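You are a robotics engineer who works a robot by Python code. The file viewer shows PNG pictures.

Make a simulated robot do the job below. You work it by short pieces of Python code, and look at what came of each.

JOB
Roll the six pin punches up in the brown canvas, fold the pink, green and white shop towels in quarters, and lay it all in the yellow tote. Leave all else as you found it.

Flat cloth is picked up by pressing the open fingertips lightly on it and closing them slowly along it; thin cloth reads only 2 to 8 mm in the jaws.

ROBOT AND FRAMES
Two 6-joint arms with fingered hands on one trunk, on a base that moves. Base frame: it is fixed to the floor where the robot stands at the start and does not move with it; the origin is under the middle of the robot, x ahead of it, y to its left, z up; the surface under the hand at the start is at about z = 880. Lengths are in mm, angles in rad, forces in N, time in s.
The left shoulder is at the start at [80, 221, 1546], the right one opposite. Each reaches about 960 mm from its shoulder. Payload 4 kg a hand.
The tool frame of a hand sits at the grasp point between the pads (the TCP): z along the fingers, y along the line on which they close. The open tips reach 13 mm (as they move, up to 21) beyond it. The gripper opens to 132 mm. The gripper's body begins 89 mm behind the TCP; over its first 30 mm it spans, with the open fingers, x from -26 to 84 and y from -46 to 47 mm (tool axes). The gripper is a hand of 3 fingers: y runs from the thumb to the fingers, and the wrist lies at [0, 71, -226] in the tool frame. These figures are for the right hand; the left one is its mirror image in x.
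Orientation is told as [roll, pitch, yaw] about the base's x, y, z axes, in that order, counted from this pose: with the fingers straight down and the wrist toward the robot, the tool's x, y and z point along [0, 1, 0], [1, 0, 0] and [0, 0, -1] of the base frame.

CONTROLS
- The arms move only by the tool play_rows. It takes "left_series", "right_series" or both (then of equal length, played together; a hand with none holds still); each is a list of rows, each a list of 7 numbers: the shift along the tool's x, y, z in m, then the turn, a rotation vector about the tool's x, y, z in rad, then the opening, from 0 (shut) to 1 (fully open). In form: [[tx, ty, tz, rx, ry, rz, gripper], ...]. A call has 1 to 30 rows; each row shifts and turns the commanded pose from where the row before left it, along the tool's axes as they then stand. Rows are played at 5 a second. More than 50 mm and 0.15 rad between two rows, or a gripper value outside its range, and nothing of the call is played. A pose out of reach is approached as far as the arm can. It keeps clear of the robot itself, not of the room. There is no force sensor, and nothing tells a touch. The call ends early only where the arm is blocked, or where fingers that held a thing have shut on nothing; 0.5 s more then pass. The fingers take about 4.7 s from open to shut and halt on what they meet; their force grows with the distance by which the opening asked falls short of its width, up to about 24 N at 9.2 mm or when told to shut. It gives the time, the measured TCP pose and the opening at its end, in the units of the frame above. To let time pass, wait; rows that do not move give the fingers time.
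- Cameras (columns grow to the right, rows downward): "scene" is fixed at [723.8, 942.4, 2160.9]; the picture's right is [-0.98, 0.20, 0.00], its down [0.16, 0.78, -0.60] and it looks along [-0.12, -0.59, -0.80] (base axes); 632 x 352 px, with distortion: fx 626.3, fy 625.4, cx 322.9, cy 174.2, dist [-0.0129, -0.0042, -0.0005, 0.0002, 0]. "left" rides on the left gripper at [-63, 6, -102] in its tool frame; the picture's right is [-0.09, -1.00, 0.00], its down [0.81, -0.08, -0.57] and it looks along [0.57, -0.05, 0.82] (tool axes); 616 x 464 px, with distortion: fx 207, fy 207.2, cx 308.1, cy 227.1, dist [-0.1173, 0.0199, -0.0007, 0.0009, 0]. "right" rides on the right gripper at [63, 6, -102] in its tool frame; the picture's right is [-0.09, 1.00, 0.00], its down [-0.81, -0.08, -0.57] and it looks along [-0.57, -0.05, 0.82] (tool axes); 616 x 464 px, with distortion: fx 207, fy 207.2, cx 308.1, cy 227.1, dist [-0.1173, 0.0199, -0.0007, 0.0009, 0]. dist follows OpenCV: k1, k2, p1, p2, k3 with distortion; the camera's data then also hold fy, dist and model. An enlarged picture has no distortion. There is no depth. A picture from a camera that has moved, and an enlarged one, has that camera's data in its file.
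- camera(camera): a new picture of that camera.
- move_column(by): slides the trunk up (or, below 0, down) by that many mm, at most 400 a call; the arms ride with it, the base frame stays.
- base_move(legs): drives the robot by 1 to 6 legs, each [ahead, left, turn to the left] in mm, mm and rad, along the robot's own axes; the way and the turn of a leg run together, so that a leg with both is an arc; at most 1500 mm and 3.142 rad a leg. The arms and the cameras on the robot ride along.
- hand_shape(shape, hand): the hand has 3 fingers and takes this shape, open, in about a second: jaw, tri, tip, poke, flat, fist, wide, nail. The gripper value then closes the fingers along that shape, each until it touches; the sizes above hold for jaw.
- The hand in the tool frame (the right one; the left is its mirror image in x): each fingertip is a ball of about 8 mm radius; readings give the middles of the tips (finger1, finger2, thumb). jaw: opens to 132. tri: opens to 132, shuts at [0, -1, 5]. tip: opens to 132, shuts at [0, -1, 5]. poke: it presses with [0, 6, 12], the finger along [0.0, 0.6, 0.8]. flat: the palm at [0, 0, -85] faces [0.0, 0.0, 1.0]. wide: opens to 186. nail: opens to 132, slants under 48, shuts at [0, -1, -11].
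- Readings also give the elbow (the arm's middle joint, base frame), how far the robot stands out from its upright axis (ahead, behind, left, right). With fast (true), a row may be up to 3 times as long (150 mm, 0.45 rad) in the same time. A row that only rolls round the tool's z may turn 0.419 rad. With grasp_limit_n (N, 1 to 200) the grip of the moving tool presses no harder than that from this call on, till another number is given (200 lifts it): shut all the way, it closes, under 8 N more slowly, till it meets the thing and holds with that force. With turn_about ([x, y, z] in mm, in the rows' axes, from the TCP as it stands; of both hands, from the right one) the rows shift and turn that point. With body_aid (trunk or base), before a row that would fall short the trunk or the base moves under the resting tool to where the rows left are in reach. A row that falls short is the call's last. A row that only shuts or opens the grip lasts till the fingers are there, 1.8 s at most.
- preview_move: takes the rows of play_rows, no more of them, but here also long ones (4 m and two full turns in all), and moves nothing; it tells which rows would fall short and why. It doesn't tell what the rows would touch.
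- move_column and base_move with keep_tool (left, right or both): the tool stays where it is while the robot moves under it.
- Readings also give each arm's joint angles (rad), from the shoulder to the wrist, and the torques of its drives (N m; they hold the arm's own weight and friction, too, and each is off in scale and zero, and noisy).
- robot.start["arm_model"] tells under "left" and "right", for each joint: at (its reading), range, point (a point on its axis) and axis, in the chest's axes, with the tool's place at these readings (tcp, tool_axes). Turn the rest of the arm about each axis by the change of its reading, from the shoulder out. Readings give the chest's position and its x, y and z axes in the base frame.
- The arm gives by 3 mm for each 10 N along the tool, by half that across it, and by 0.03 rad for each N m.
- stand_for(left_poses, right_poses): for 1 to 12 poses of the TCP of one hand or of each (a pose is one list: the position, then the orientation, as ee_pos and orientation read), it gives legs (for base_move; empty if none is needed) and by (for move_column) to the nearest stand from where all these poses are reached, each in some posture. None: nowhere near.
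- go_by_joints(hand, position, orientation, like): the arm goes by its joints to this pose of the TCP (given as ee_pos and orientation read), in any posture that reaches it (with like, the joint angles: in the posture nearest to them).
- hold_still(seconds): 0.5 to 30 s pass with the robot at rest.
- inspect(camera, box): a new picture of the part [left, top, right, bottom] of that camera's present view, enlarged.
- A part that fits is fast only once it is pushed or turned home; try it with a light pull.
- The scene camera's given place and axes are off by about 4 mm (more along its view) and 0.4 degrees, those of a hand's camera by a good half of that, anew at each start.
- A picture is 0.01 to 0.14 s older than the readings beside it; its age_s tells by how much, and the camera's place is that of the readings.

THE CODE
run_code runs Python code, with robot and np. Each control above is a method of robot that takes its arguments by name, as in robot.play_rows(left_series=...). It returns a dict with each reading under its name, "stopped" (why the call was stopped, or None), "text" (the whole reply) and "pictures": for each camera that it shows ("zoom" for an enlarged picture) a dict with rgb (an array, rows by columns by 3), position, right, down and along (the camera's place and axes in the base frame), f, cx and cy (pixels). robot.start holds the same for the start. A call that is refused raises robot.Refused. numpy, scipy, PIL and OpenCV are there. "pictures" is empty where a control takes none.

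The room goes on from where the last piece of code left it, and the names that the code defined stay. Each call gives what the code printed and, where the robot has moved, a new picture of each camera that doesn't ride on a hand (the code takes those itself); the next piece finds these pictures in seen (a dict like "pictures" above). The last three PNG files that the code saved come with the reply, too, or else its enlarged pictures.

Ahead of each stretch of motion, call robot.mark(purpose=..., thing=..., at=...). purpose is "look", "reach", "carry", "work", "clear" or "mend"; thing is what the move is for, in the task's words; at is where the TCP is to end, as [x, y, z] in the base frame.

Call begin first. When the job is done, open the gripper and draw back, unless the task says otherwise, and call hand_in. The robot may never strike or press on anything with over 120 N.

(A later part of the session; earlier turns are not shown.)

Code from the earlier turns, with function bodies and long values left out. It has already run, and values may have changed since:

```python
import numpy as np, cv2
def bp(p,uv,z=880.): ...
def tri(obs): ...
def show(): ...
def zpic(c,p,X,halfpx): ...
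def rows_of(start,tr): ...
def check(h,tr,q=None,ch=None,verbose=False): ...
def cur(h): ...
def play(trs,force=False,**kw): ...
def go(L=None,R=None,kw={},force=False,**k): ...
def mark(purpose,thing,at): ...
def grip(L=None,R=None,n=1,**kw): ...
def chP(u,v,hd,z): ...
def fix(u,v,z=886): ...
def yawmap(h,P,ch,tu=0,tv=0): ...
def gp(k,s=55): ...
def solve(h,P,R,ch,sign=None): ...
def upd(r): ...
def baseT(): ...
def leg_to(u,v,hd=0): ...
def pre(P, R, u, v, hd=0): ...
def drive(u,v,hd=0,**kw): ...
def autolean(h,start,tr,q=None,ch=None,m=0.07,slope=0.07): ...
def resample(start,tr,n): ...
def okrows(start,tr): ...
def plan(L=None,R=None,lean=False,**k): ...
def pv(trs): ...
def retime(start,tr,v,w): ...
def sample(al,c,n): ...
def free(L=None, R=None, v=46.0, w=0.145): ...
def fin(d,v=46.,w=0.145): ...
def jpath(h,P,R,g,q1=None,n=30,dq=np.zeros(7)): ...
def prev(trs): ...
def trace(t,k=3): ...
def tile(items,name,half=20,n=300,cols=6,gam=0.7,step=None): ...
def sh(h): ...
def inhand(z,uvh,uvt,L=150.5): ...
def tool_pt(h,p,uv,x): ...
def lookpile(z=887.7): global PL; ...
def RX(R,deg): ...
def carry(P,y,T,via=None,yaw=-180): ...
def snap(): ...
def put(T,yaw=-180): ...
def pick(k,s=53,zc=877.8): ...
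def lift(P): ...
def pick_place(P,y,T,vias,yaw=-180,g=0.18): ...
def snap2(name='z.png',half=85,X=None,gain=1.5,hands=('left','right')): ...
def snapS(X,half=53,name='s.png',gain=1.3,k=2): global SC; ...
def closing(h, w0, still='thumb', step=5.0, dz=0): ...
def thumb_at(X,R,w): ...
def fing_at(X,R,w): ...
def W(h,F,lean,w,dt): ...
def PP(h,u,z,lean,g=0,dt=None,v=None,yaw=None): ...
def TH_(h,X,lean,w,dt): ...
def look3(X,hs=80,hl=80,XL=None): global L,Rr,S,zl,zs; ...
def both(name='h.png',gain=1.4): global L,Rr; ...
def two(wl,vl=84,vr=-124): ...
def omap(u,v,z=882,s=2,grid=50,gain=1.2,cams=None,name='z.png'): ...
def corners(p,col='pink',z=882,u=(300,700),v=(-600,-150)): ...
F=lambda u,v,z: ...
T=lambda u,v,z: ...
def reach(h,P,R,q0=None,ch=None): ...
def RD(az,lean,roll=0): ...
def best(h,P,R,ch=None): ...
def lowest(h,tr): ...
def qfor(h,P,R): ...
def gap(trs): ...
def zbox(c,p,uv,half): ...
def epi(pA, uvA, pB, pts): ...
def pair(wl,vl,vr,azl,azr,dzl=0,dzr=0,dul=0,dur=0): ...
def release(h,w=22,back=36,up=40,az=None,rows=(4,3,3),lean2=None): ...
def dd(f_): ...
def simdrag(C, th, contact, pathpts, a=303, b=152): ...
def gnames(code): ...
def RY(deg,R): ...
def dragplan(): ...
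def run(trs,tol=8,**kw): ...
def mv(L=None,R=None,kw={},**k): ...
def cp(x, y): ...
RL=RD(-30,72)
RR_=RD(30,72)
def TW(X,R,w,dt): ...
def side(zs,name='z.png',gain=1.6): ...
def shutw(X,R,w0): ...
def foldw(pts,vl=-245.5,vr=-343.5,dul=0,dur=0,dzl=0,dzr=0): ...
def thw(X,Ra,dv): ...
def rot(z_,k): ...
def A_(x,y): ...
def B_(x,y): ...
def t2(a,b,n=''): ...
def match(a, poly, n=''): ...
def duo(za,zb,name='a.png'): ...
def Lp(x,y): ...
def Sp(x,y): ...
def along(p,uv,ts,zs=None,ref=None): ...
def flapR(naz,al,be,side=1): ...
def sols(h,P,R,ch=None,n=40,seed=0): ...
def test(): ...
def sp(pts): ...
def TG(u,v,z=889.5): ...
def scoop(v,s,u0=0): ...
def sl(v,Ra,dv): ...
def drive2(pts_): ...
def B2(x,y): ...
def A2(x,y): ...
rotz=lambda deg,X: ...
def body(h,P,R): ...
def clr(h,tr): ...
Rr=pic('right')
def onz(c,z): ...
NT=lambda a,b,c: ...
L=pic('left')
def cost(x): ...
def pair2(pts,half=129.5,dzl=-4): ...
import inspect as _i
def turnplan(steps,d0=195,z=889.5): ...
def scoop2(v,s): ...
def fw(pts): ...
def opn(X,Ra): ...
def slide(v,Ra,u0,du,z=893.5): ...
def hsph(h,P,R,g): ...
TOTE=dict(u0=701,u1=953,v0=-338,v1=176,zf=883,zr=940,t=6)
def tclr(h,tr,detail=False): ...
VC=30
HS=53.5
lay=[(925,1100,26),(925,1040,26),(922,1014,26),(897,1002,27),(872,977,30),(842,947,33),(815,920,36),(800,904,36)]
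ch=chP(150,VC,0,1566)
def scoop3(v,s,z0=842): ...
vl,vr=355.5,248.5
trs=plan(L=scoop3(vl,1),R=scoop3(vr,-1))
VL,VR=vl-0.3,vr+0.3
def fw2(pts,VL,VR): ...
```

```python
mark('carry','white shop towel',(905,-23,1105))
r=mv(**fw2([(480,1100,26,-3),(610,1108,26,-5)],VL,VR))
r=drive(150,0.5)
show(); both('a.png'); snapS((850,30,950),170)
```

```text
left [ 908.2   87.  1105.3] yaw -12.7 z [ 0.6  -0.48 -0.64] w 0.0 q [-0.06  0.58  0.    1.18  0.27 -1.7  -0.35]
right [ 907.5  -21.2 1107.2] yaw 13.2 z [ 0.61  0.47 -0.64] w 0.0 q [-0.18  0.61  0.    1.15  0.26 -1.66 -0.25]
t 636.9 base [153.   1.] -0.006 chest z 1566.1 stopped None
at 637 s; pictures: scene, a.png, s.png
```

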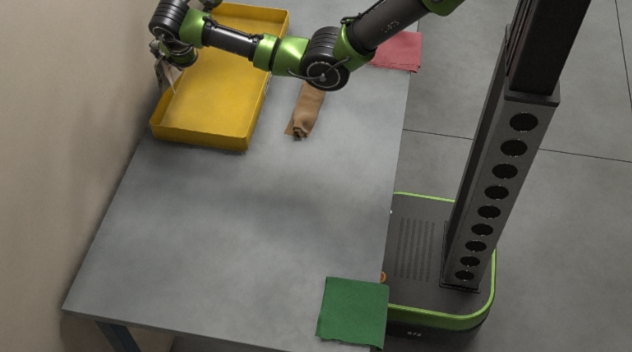

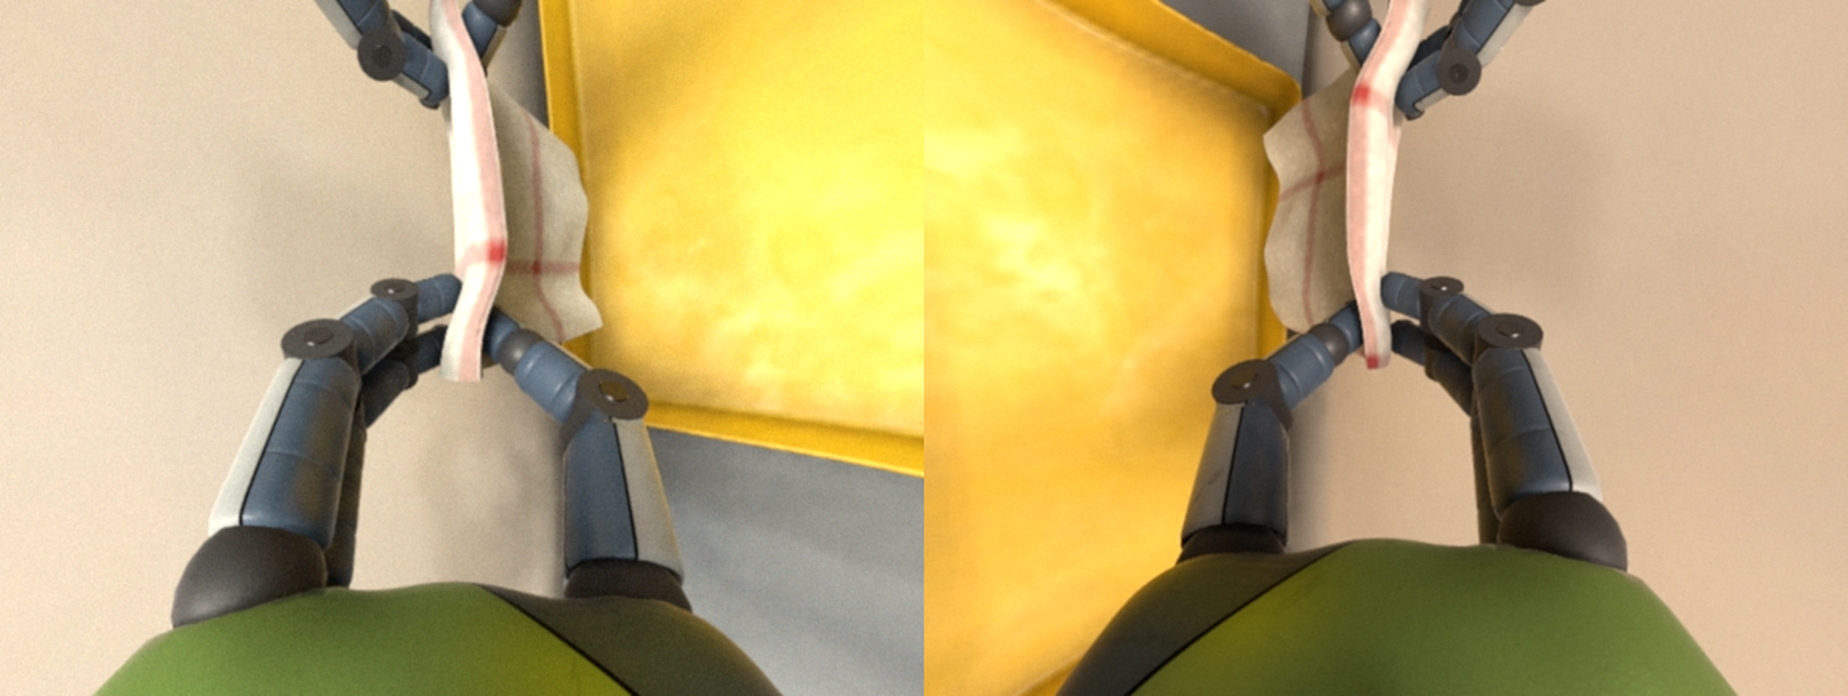

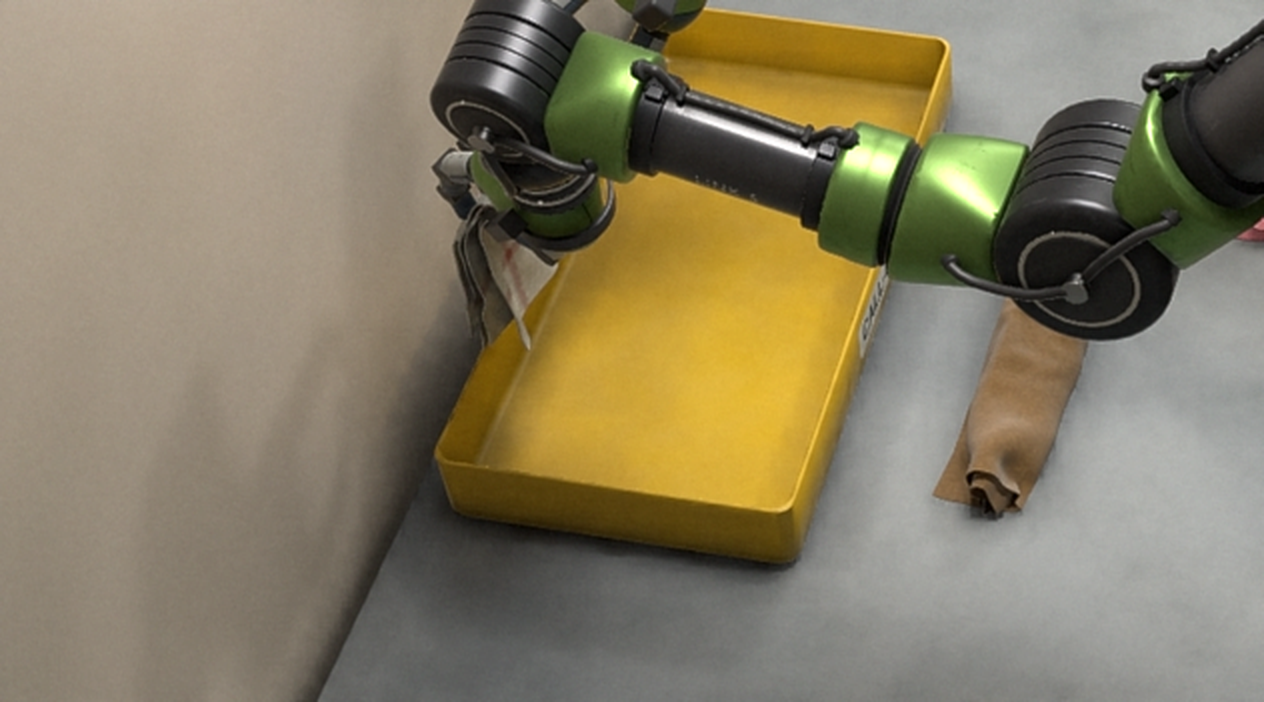

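```python
print('corner',tri([cp(602,325),cp(1265,133)]))
print('stripe',tri([cp(579,268),cp(1280,198)]))
Sz=snapS((900,60,1000),70)
omap((680,1000),(-120,240),cams=[L,Rr],s=2,z=940)
```

```text
corner (array([904.80147259,  98.92366619, 977.434765  ]), [np.float64(2.409207400010752), np.float64(2.4092074000107626)])
stripe (array([922.05158965,  58.60114696, 972.79897892]), [np.float64(2.4575101185116295), np.float64(2.457510118511385)])
at 637 s; pictures: s.png, _o.png, z.png
```

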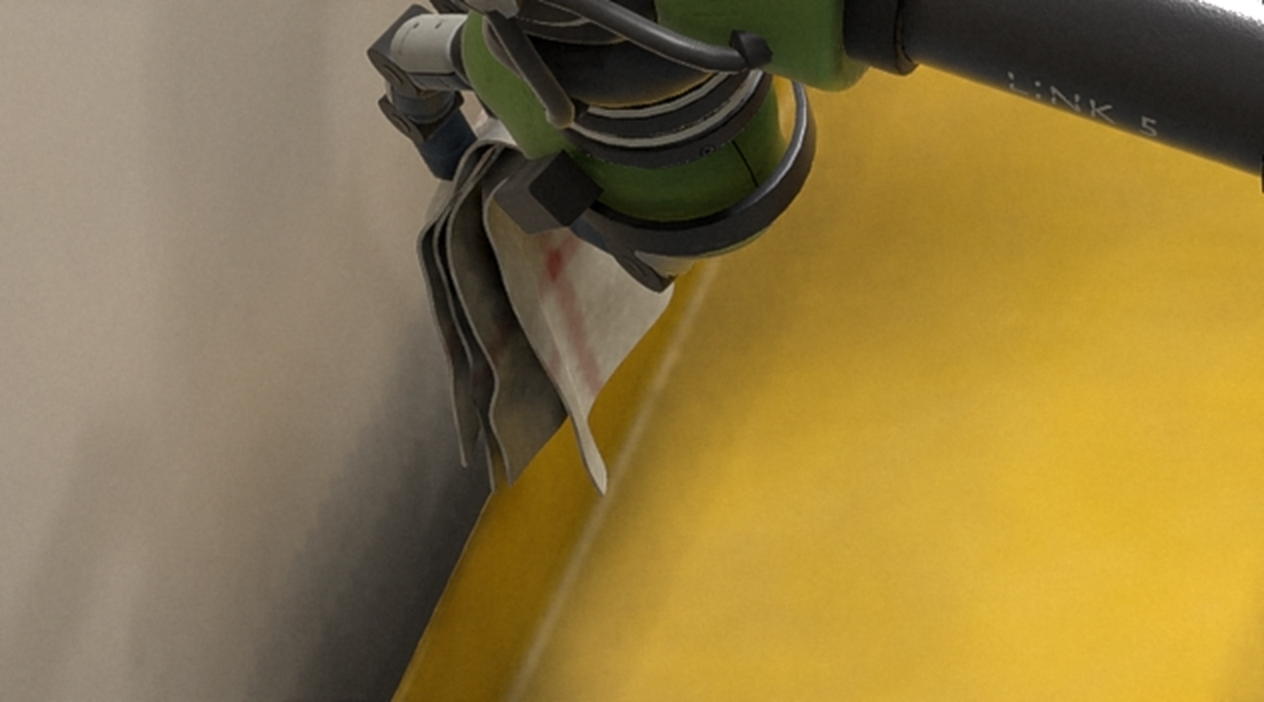

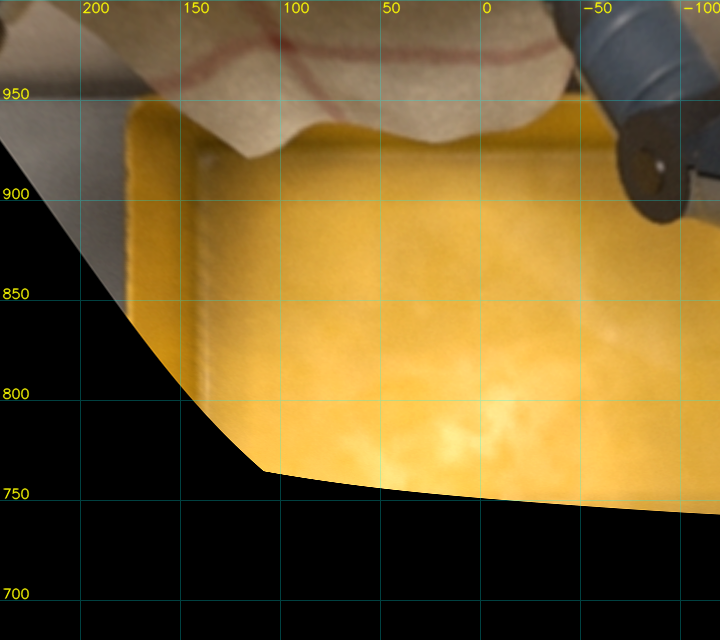

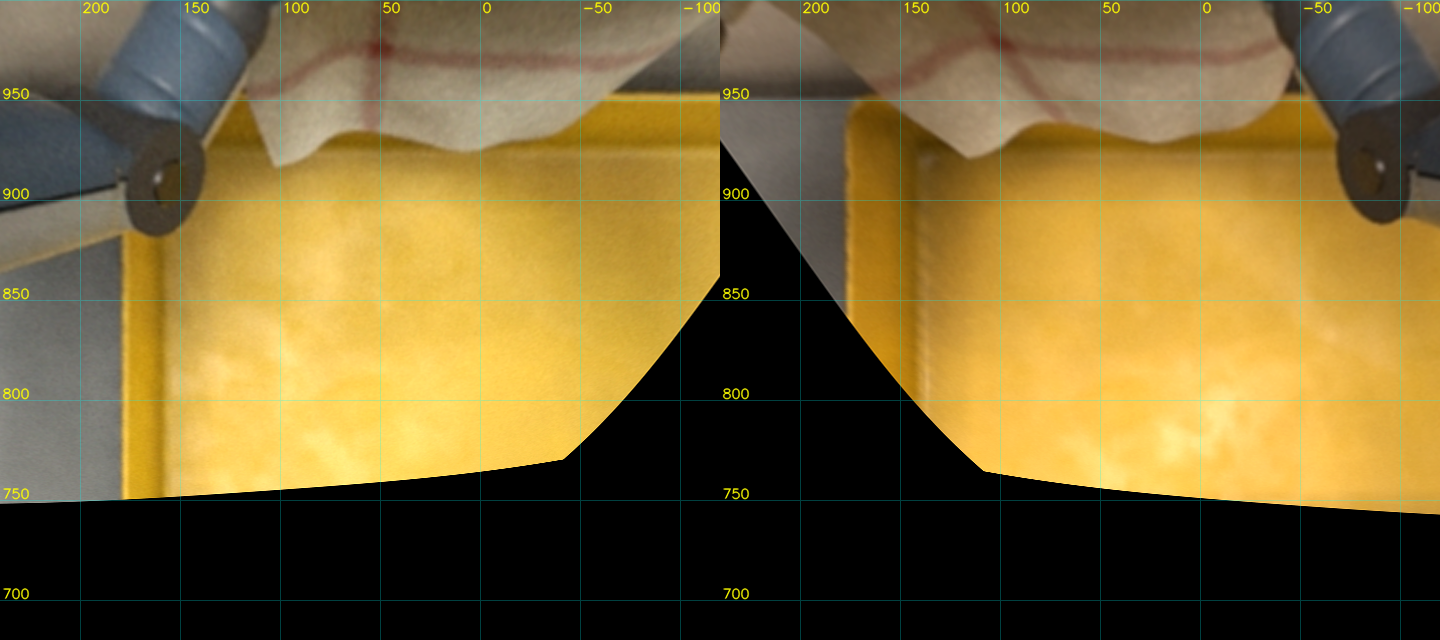

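```python
VL,VR=VC+53.5,VC-53.5
mark('carry','white shop towel',(800,VR,904))
trs=plan(**fw2([(908,1062,26,-2),(927,1026,26,-3),(922,1015,26,-2),(905,1010,26,-2),(888,1003,27,-2)],VL,VR))
print(tclr('left',trs['left']))
r=run(trs)
show(); both('a.png'); snapS((900,60,950),70)
```

```text
{'near': 135, 'far': 66, 'left': 77, 'right': 405, 'floor': 102, 'wall': 41}
left [ 887.2   83.4 1004.2] yaw -12.8 z [ 0.6  -0.47 -0.65] w 0.0 q [-0.07  0.54  0.    0.97  0.26 -1.46 -0.4 ]
right [ 887.2  -24.1 1003.3] yaw 12.6 z [ 0.6   0.48 -0.64] w 0.0 q [-0.18  0.57  0.    0.91  0.27 -1.41 -0.32]
t 641.1 base [153.   1.] -0.006 chest z 1566.1 stopped None
at 642 s; pictures: scene, a.png, s.png
```

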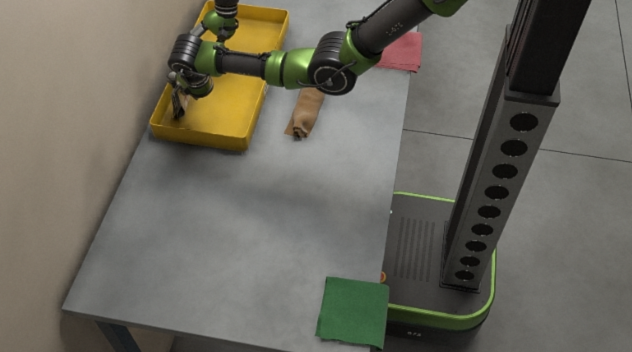

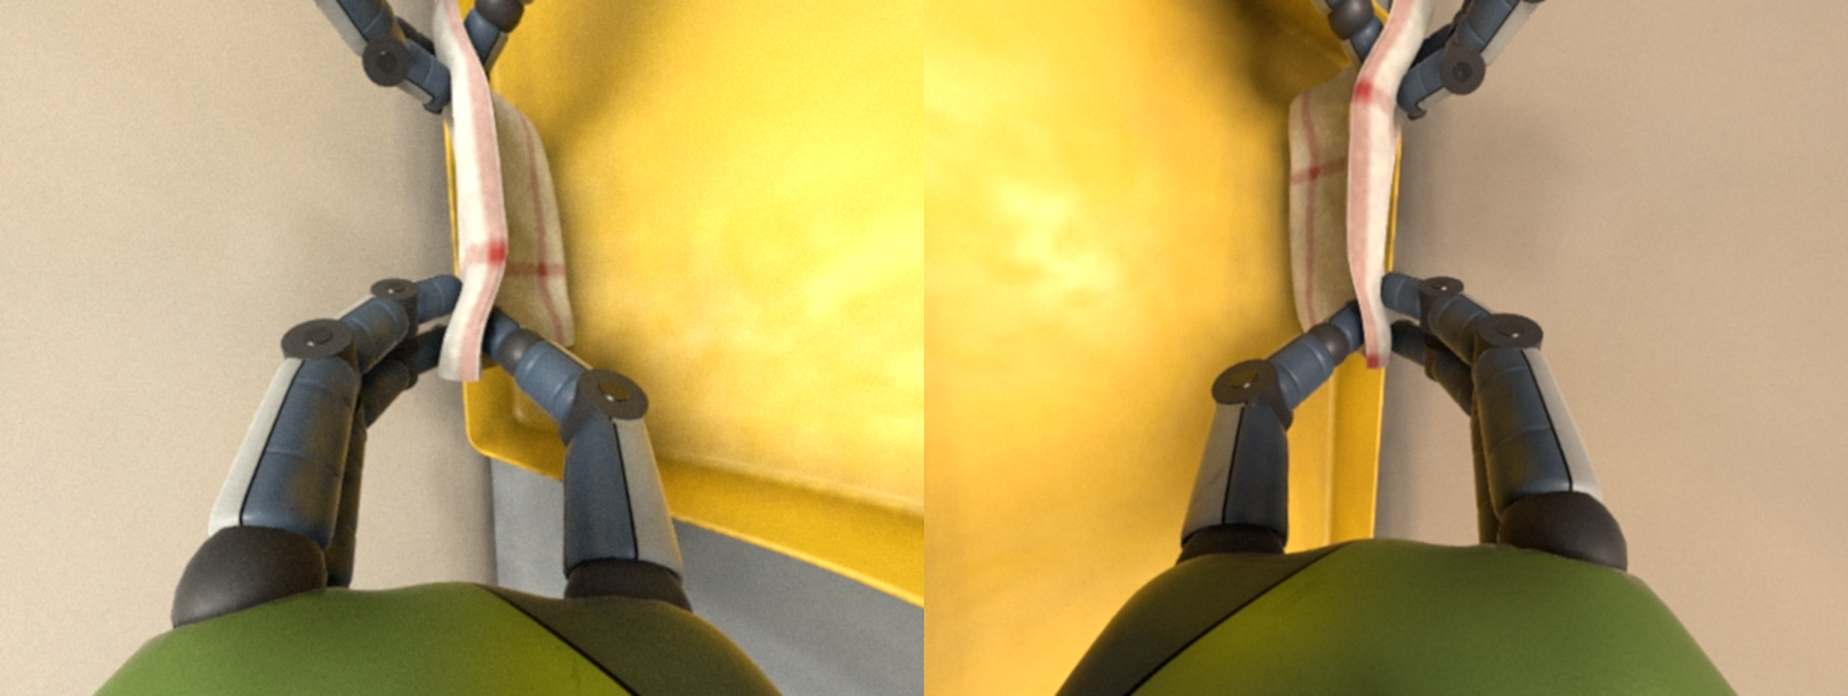

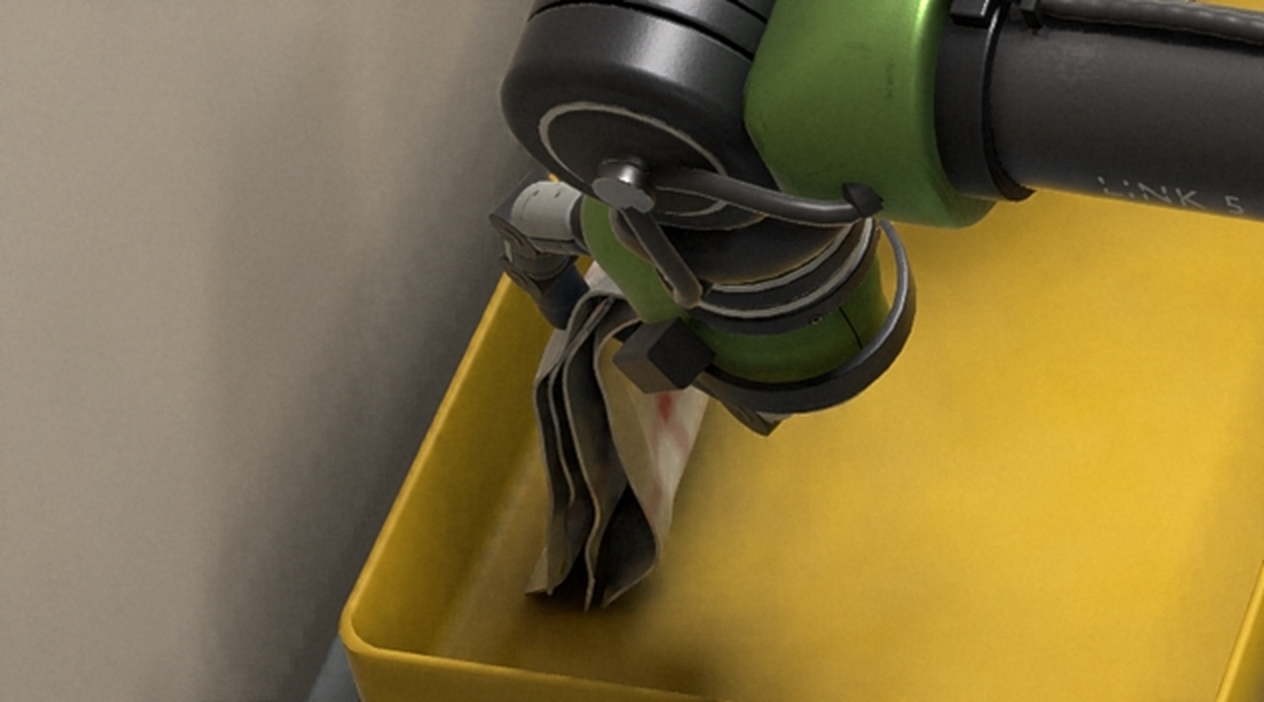

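```python
Sz=snapS((900,60,950),70)
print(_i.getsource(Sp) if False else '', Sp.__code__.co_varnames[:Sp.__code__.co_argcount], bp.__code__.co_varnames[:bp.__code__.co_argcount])
for px in ((603,607),(587,610),(550,593),(528,593)):
    print(bp(Sz,(px[0]/2,px[1]/2),885).round())
print(tri([cp(541,270),cp(1314,173)]))
```

```text
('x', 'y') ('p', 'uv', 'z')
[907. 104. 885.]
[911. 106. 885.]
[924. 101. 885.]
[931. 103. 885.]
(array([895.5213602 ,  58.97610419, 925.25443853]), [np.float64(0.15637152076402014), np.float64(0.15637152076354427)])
at 644 s; pictures: s.png
```

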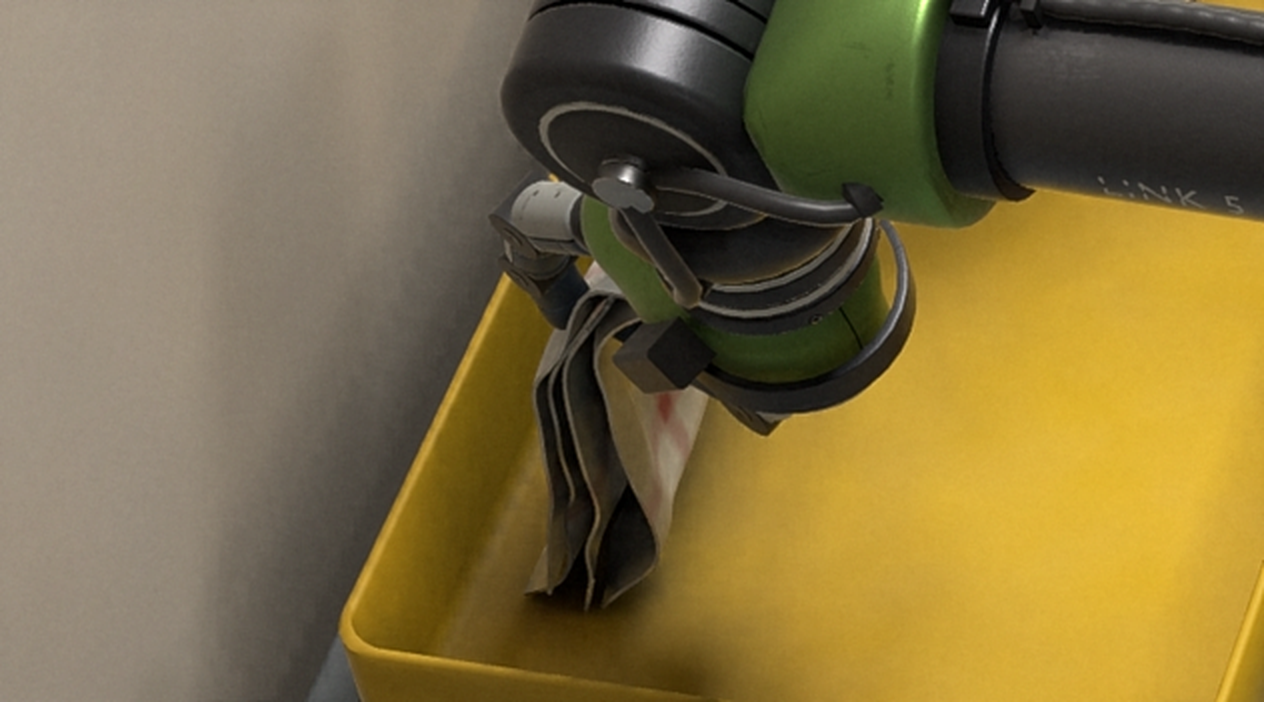

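```python
r=mv(**fw2([(884,990,28,-2),(876,972,29,-2)],VL,VR))
show(); both('a.png'); Sz=snapS((900,60,930),70)
```

```text
left [875.1  83.2 972.9] yaw -12.4 z [ 0.57 -0.47 -0.67] w 0.0 q [-0.08  0.54  0.    0.88  0.27 -1.41 -0.42]
right [875.  -23.4 972.3] yaw 12.5 z [ 0.57  0.47 -0.67] w 0.0 q [-0.18  0.58  0.    0.81  0.27 -1.36 -0.33]
t 645.2 base [153.   1.] -0.006 chest z 1566.1 stopped None
at 646 s; pictures: scene, a.png, s.png
```

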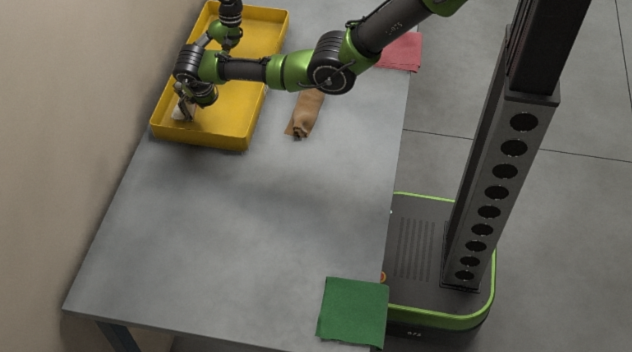

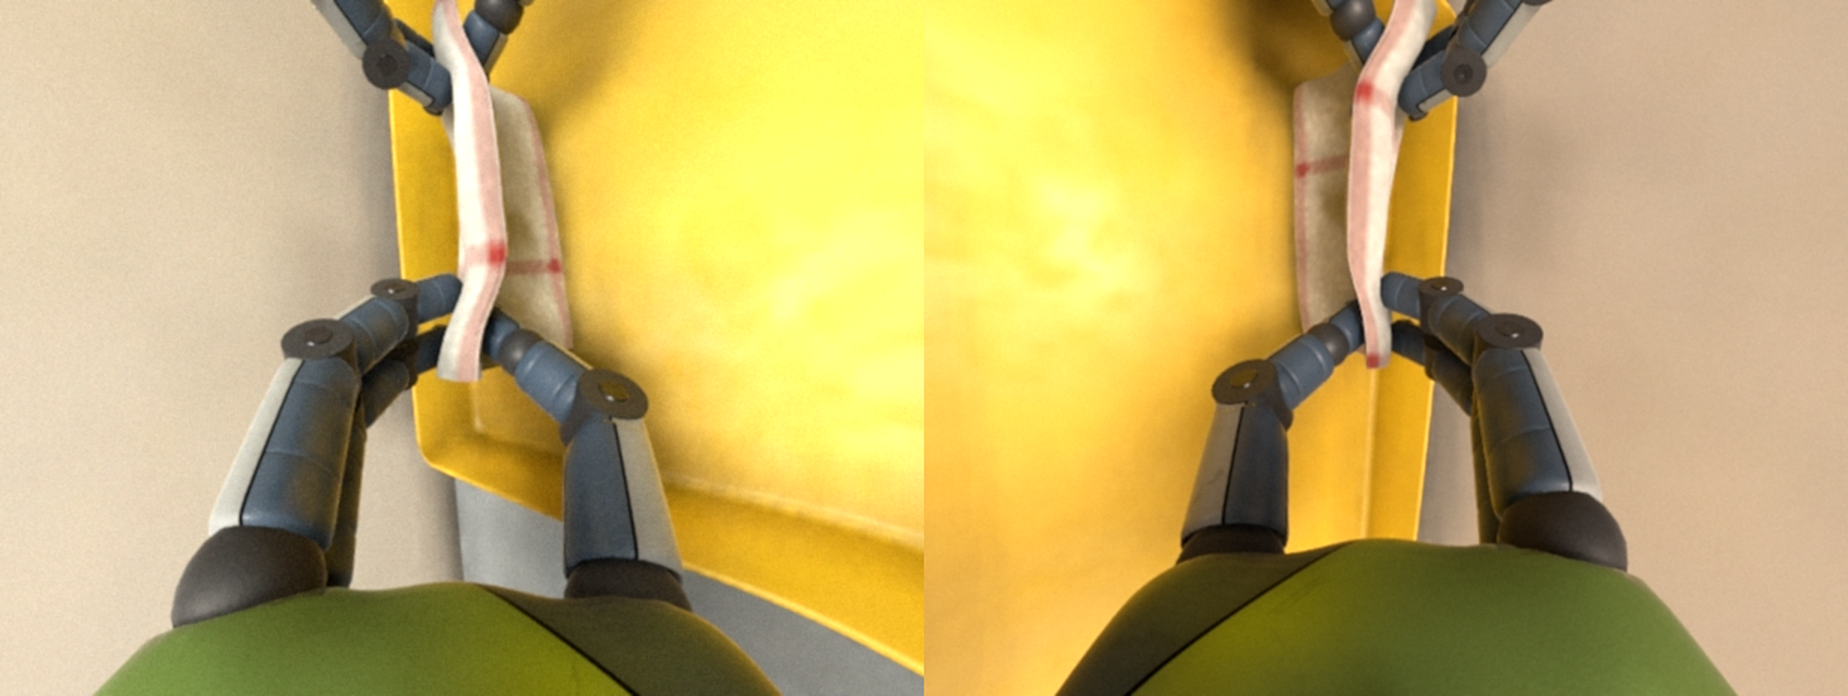

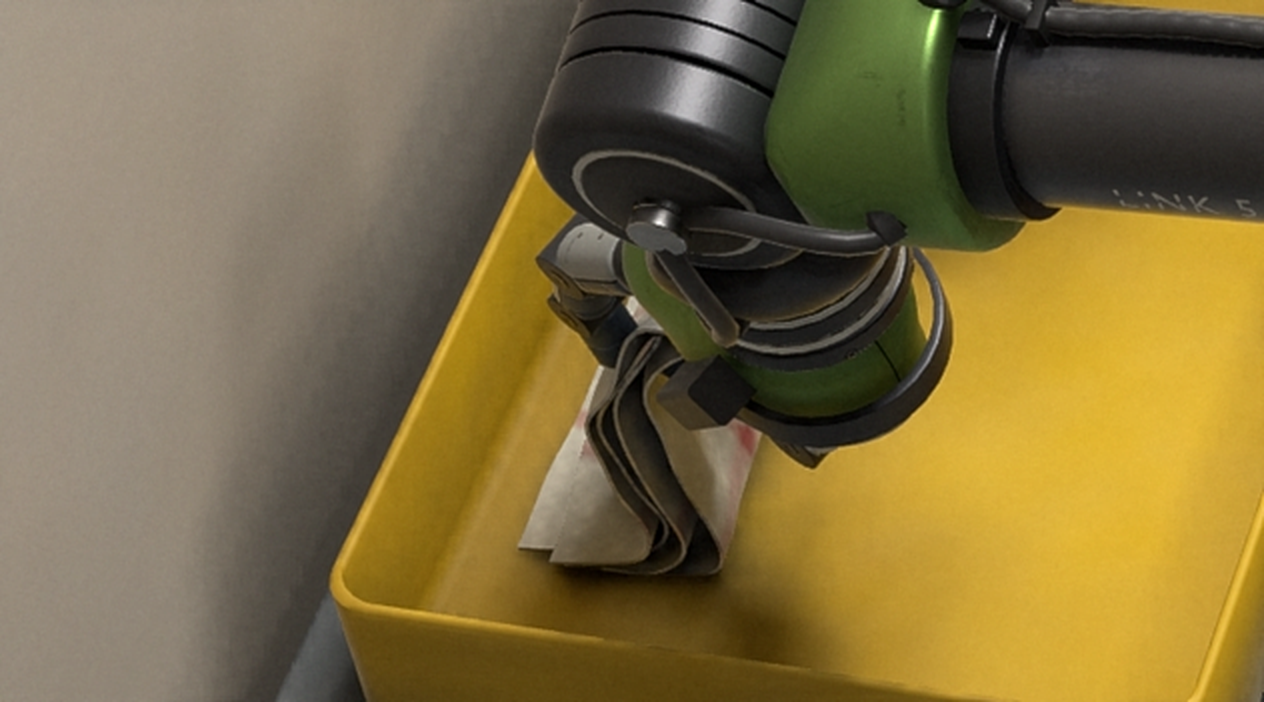

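```python
r=mv(**fw2([(850,967,30,-2),(826,960,33,-2)],VL,VR))
show(); both('a.png'); Sz=snapS((870,60,920),70)
```

```text
left [825.1  83.  960.9] yaw -11.7 z [ 0.53 -0.47 -0.71] w 0.0 q [-0.08  0.42  0.    1.06  0.27 -1.53 -0.38]
right [824.5 -23.9 960.6] yaw 11.8 z [ 0.52  0.48 -0.71] w 0.0 q [-0.19  0.45  0.    1.01  0.28 -1.48 -0.29]
t 650.3 base [153.   1.] -0.006 chest z 1566.1 stopped None
at 651 s; pictures: scene, a.png, s.png
```

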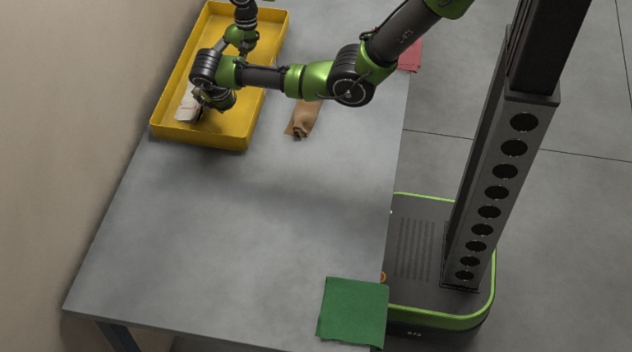

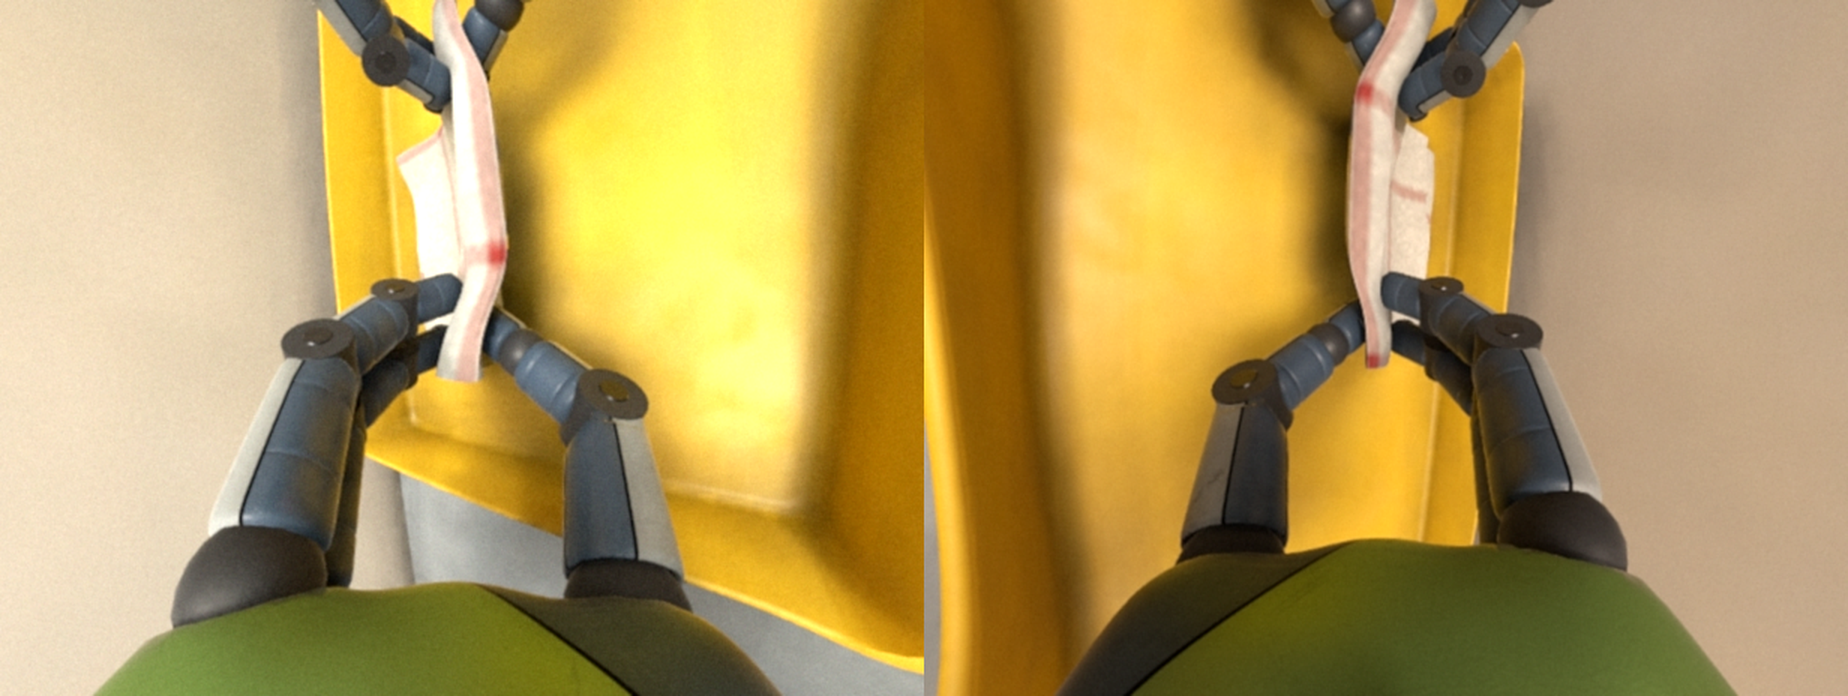

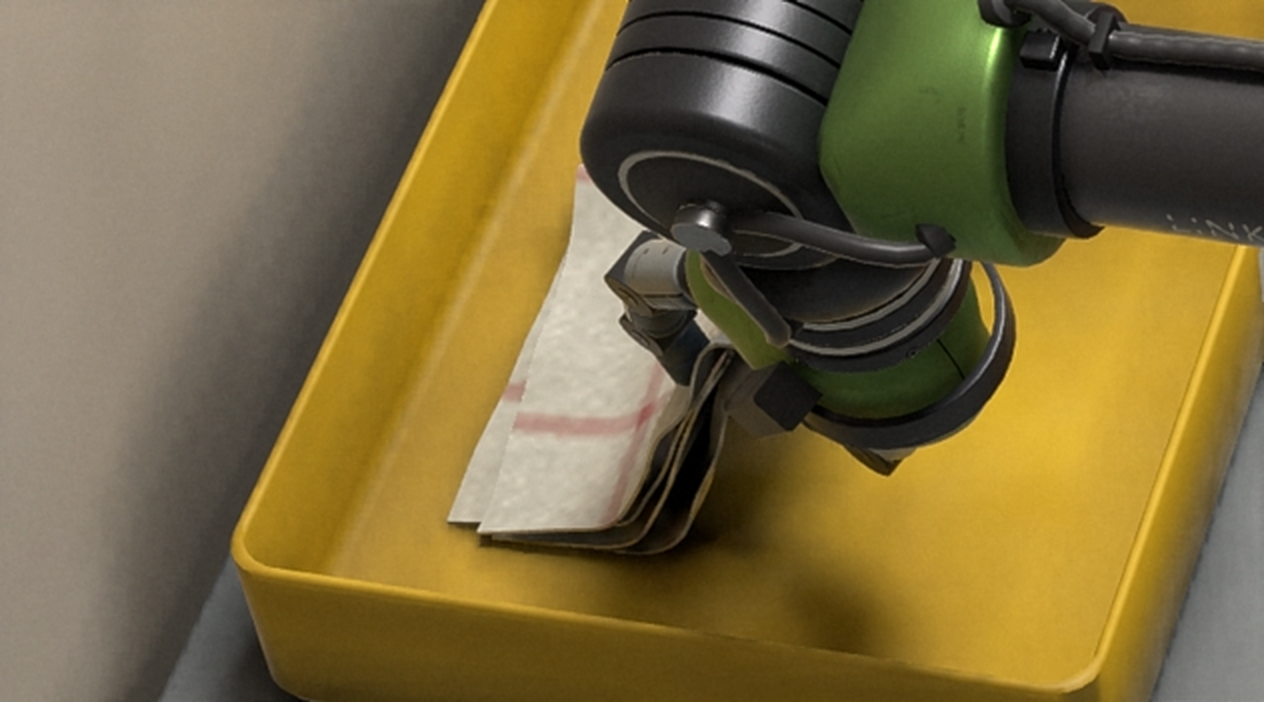

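```python
for px,z in (((447,521),888),((478,531),890),((481,541),886),((497,541),884),((578,170),892)):
    print(bp(Sz,(px[0]/2,px[1]/2),z).round())
def relT(h,P_,th,s,Ra,out=32,back=10):
    X=P_+RY(th,Ra)@[0,-8.7-2,4.2]
    return [TW(X+[-1,0,0],RY(th,Ra),24,-3),TW(X+[-back,s*out,3],RY(th+2,Ra),30,-3),TW(X+[-back,s*(out+2),60],RY(th-4,Ra),40,-3)]
for u,z,th in ((788,908,46),(785,910,50),(780,910,52)):
    for h,s,Ra in (('left',1,RL),('right',-1,RR_)):
        P_=np.array([u,VC+s*HS,z]); print(u,z,th,tclr(h,[(P_,RY(th,Ra),0)]),tclr(h,[x[:3] for x in relT(h,P_,th,s,Ra)]))
omap((660,960),(-120,240),cams=[L,Rr],s=2,z=940)
```

```text
[920. 107. 888.]
[909. 111. 890.]
[908. 111. 886.]
[905. 109. 884.]
[927. -40. 892.]
788 908 46 {'near': 22, 'far': 135, 'left': 26, 'right': 395, 'floor': 9, 'wall': 161} {'near': 16, 'far': 121, 'left': 15, 'right': 394, 'floor': 8, 'wall': 152}
788 908 46 {'near': 22, 'far': 135, 'left': 177, 'right': 219, 'floor': 9, 'wall': 161} {'near': 16, 'far': 121, 'left': 174, 'right': 193, 'floor': 8, 'wall': 152}
785 910 50 {'near': 21, 'far': 135, 'left': 30, 'right': 396, 'floor': 11, 'wall': 149} {'near': 14, 'far': 121, 'left': 16, 'right': 395, 'floor': 11, 'wall': 140}
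785 910 50 {'near': 21, 'far': 135, 'left': 177, 'right': 220, 'floor': 11, 'wall': 149} {'near': 14, 'far': 121, 'left': 174, 'right': 194, 'floor': 11, 'wall': 140}
780 910 52 {'near': 18, 'far': 138, 'left': 31, 'right': 396, 'floor': 12, 'wall': 147} {'near': 10, 'far': 124, 'left': 17, 'right': 396, 'floor': 11, 'wall': 137}
780 910 52 {'near': 18, 'far': 138, 'left': 177, 'right': 220, 'floor': 12, 'wall': 147} {'near': 10, 'far': 124, 'left': 174, 'right': 194, 'floor': 11, 'wall': 137}
at 651 s; pictures: _o.png, z.png
```

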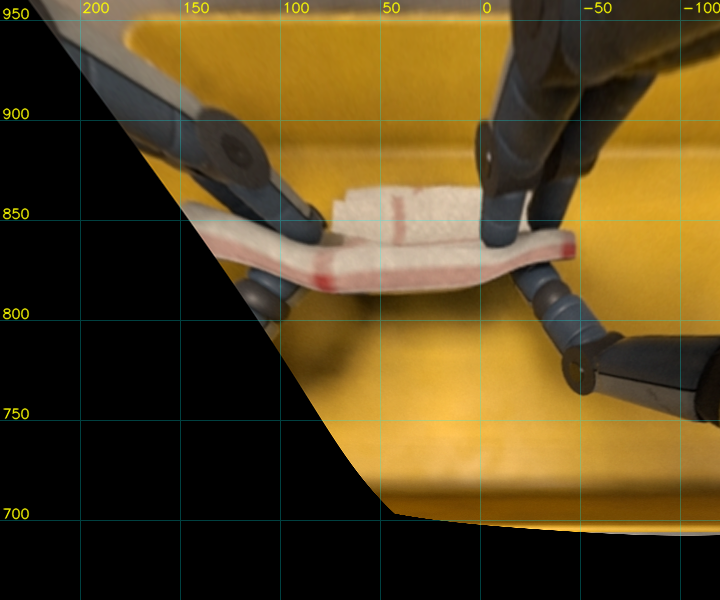

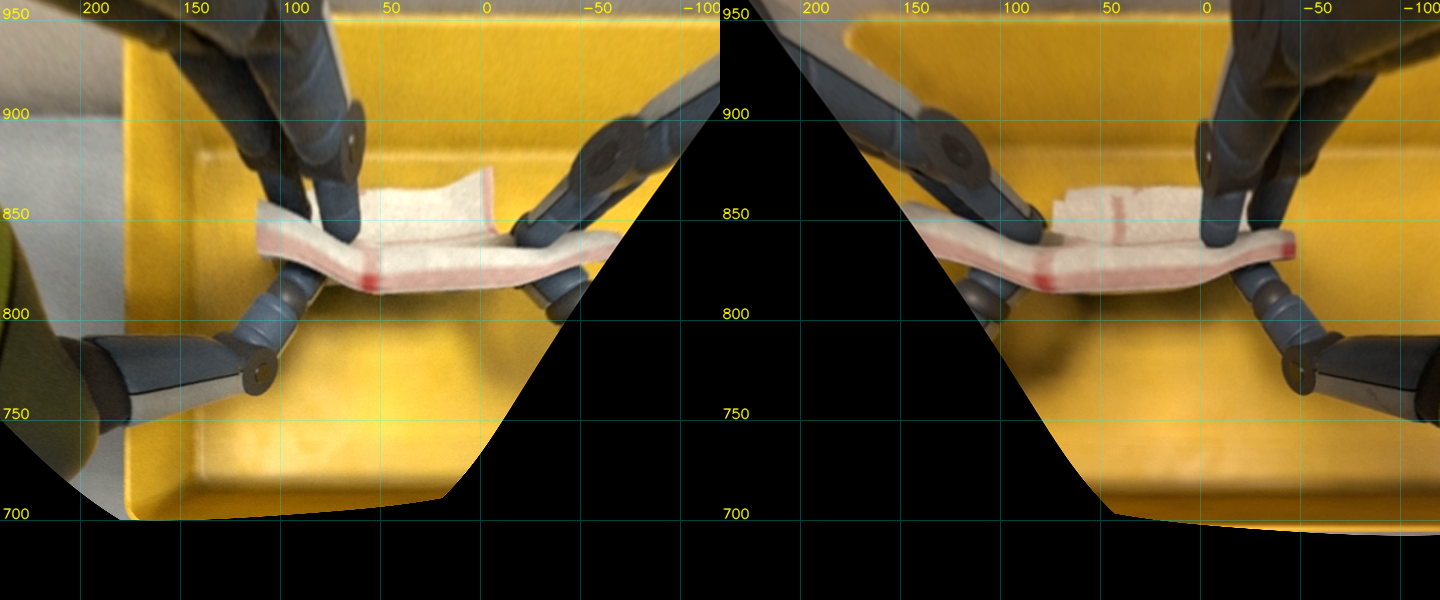

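```python
mark('carry','white shop towel',(786,VR,906))
r=mv(**fw2([(804,937,38,-2),(791,917,42,-2),(786,906,44,-2)],VL,VR))
Lw=relT('left',np.array([786,VL,906]),44,1,RL); Rw=relT('right',np.array([786,VR,906]),44,-1,RR_)
trs=plan(L=Lw,R=Rw); print(tclr('left',trs['left']),tclr('right',trs['right']),gap(trs))
mark('clear','white shop towel',tuple(Rw[-1][0]))
r=run(trs)
show(); both('a.png'); Sz=snapS((840,40,900),90)
```

```text
{'near': 12, 'far': 125, 'left': 13, 'right': 393, 'floor': 6, 'wall': 160} {'near': 12, 'far': 125, 'left': 174, 'right': 192, 'floor': 6, 'wall': 160} 41
left [789.1 114.3 977.5] yaw -10.5 z [ 0.43 -0.47 -0.77] w 40.2 q [-0.02  0.37  0.    1.2   0.28 -1.76 -0.37]
right [788.8 -55.2 977.3] yaw 10.7 z [ 0.43  0.48 -0.77] w 40.3 q [-0.13  0.38  0.    1.18  0.3  -1.72 -0.28]
t 656.1 base [153.   1.] -0.006 chest z 1566.0 stopped None
at 656 s; pictures: scene, a.png, s.png
```

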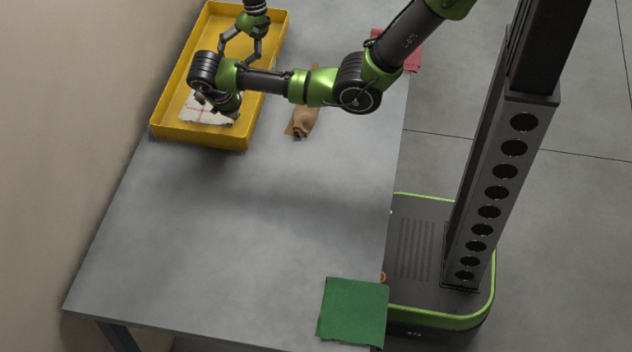

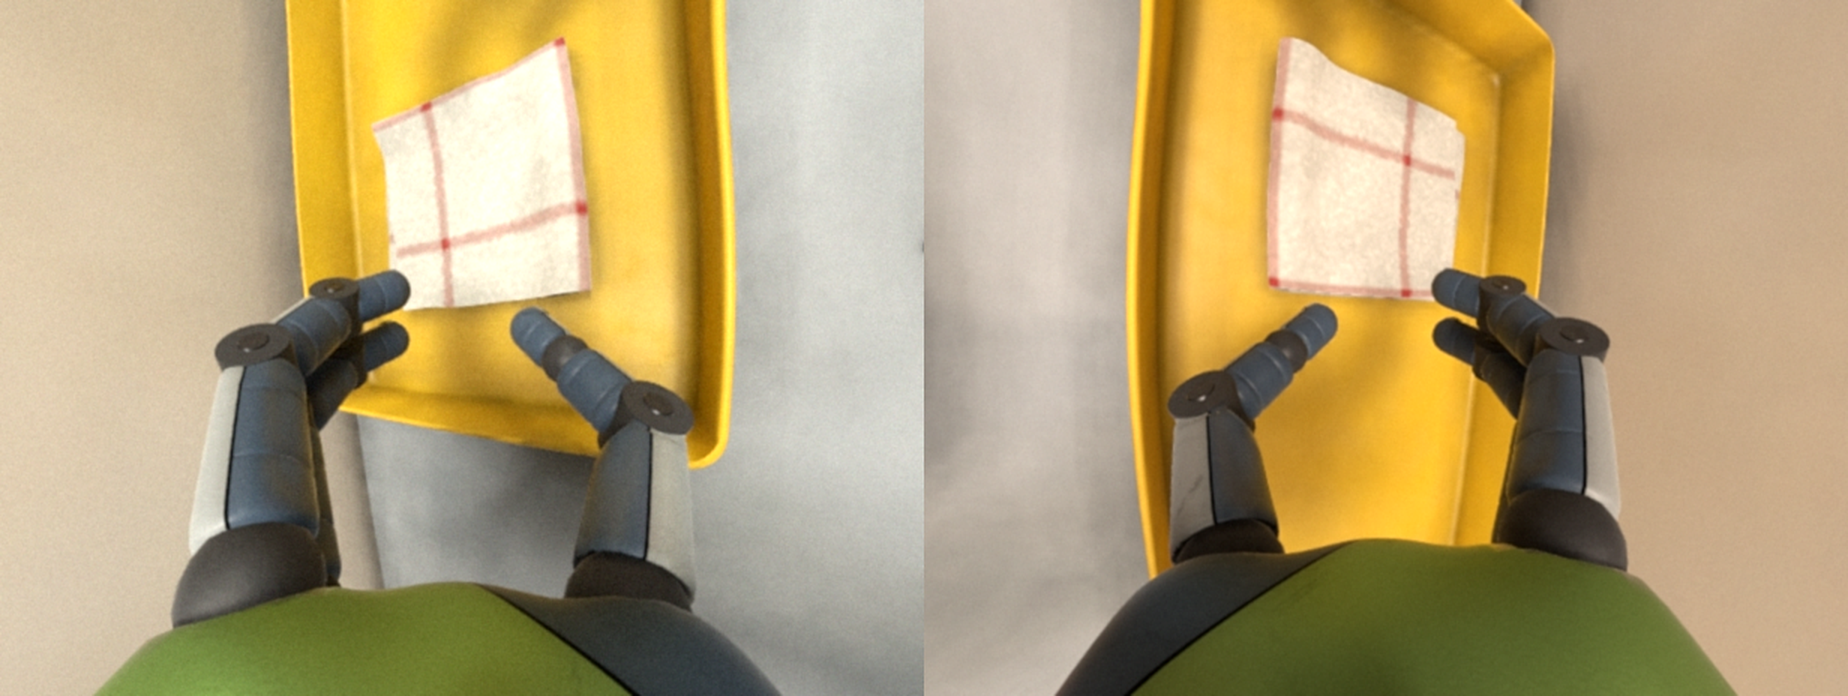

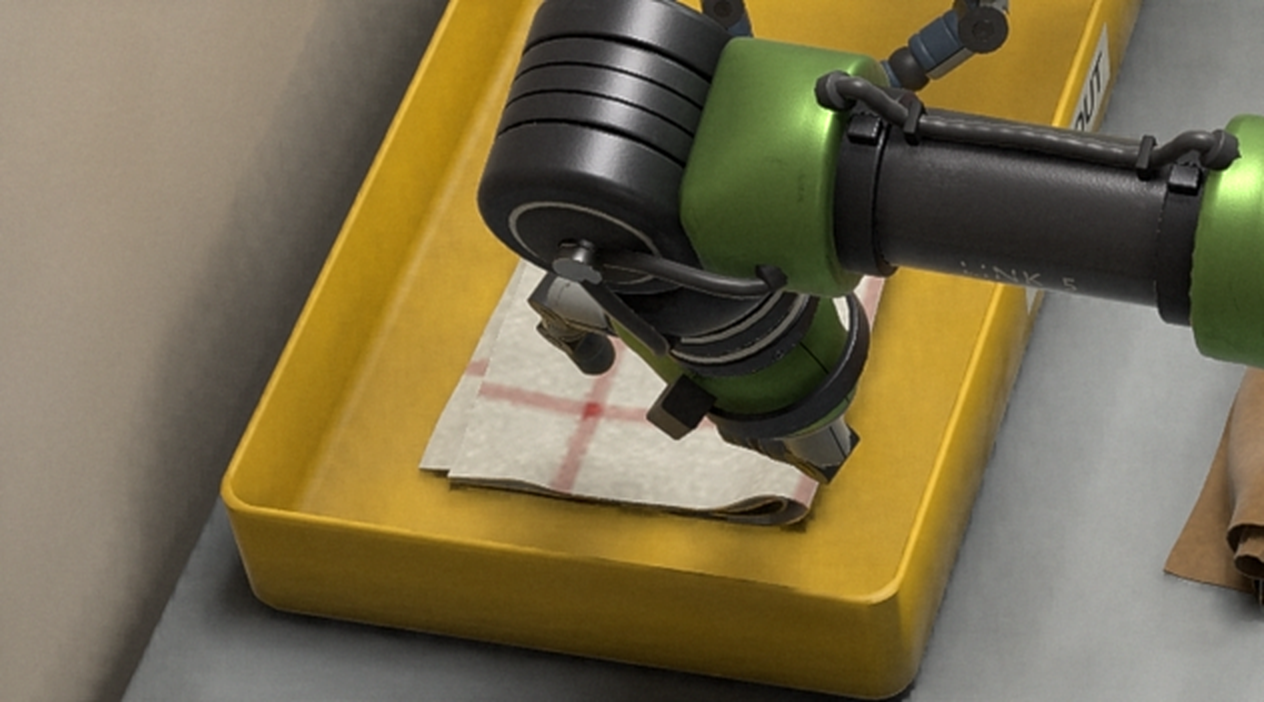

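```python
omap((680,980),(-120,220),cams=[L,Rr],s=2,z=890,name='w.png')
mark('reach','green shop towel',(246,489,875))
r=drive2([(-110,250),(-145,536)])
show()
Lw=[TW((380,646,950),RY(26,RL),46,-3),TW((262,645,920),RY(8,RL),50,-4),TW((240,644,842),RL,52,-4)]
Rw=[TW((380,484,950),RY(26,RR_),46,-3),TW((262,485,920),RY(8,RR_),50,-4),TW((240,486,842),RR_,52,-4)]
trs=plan(L=Lw,R=Rw); print(gap(trs),clr('left',trs['left']),clr('right',trs['right']))
r=run(trs)
show(); both('a.png'); Sz=snapS((350,560,882),80)
```

```text
left [494.  648.3 977.8] yaw -10.5 z [ 0.43 -0.48 -0.77] w 40.2 q [-0.02  0.36  0.    1.21  0.28 -1.76 -0.37]
right [493.7 478.9 977.3] yaw 10.6 z [ 0.43  0.48 -0.76] w 40.3 q [-0.13  0.38  0.    1.18  0.3  -1.72 -0.28]
t 660.6 base [-139.  533.] -0.009 chest z 1566.1 stopped None
88 61 61
left [246.3 639.  875.3] yaw -30.7 z [ 0.82 -0.48 -0.31] w 51.8 q [-0.15 -0.48  0.    1.53  0.37 -0.56 -0.64]
right [247.2 488.5 876.1] yaw 29.7 z [ 0.82  0.48 -0.31] w 52.2 q [-0.5  -0.43  0.    1.5   0.03 -0.51 -0.05]
t 664.2 base [-139.  533.] -0.011 chest z 1566.1 stopped None
at 664 s; pictures: scene, w.png, a.png, s.png
```

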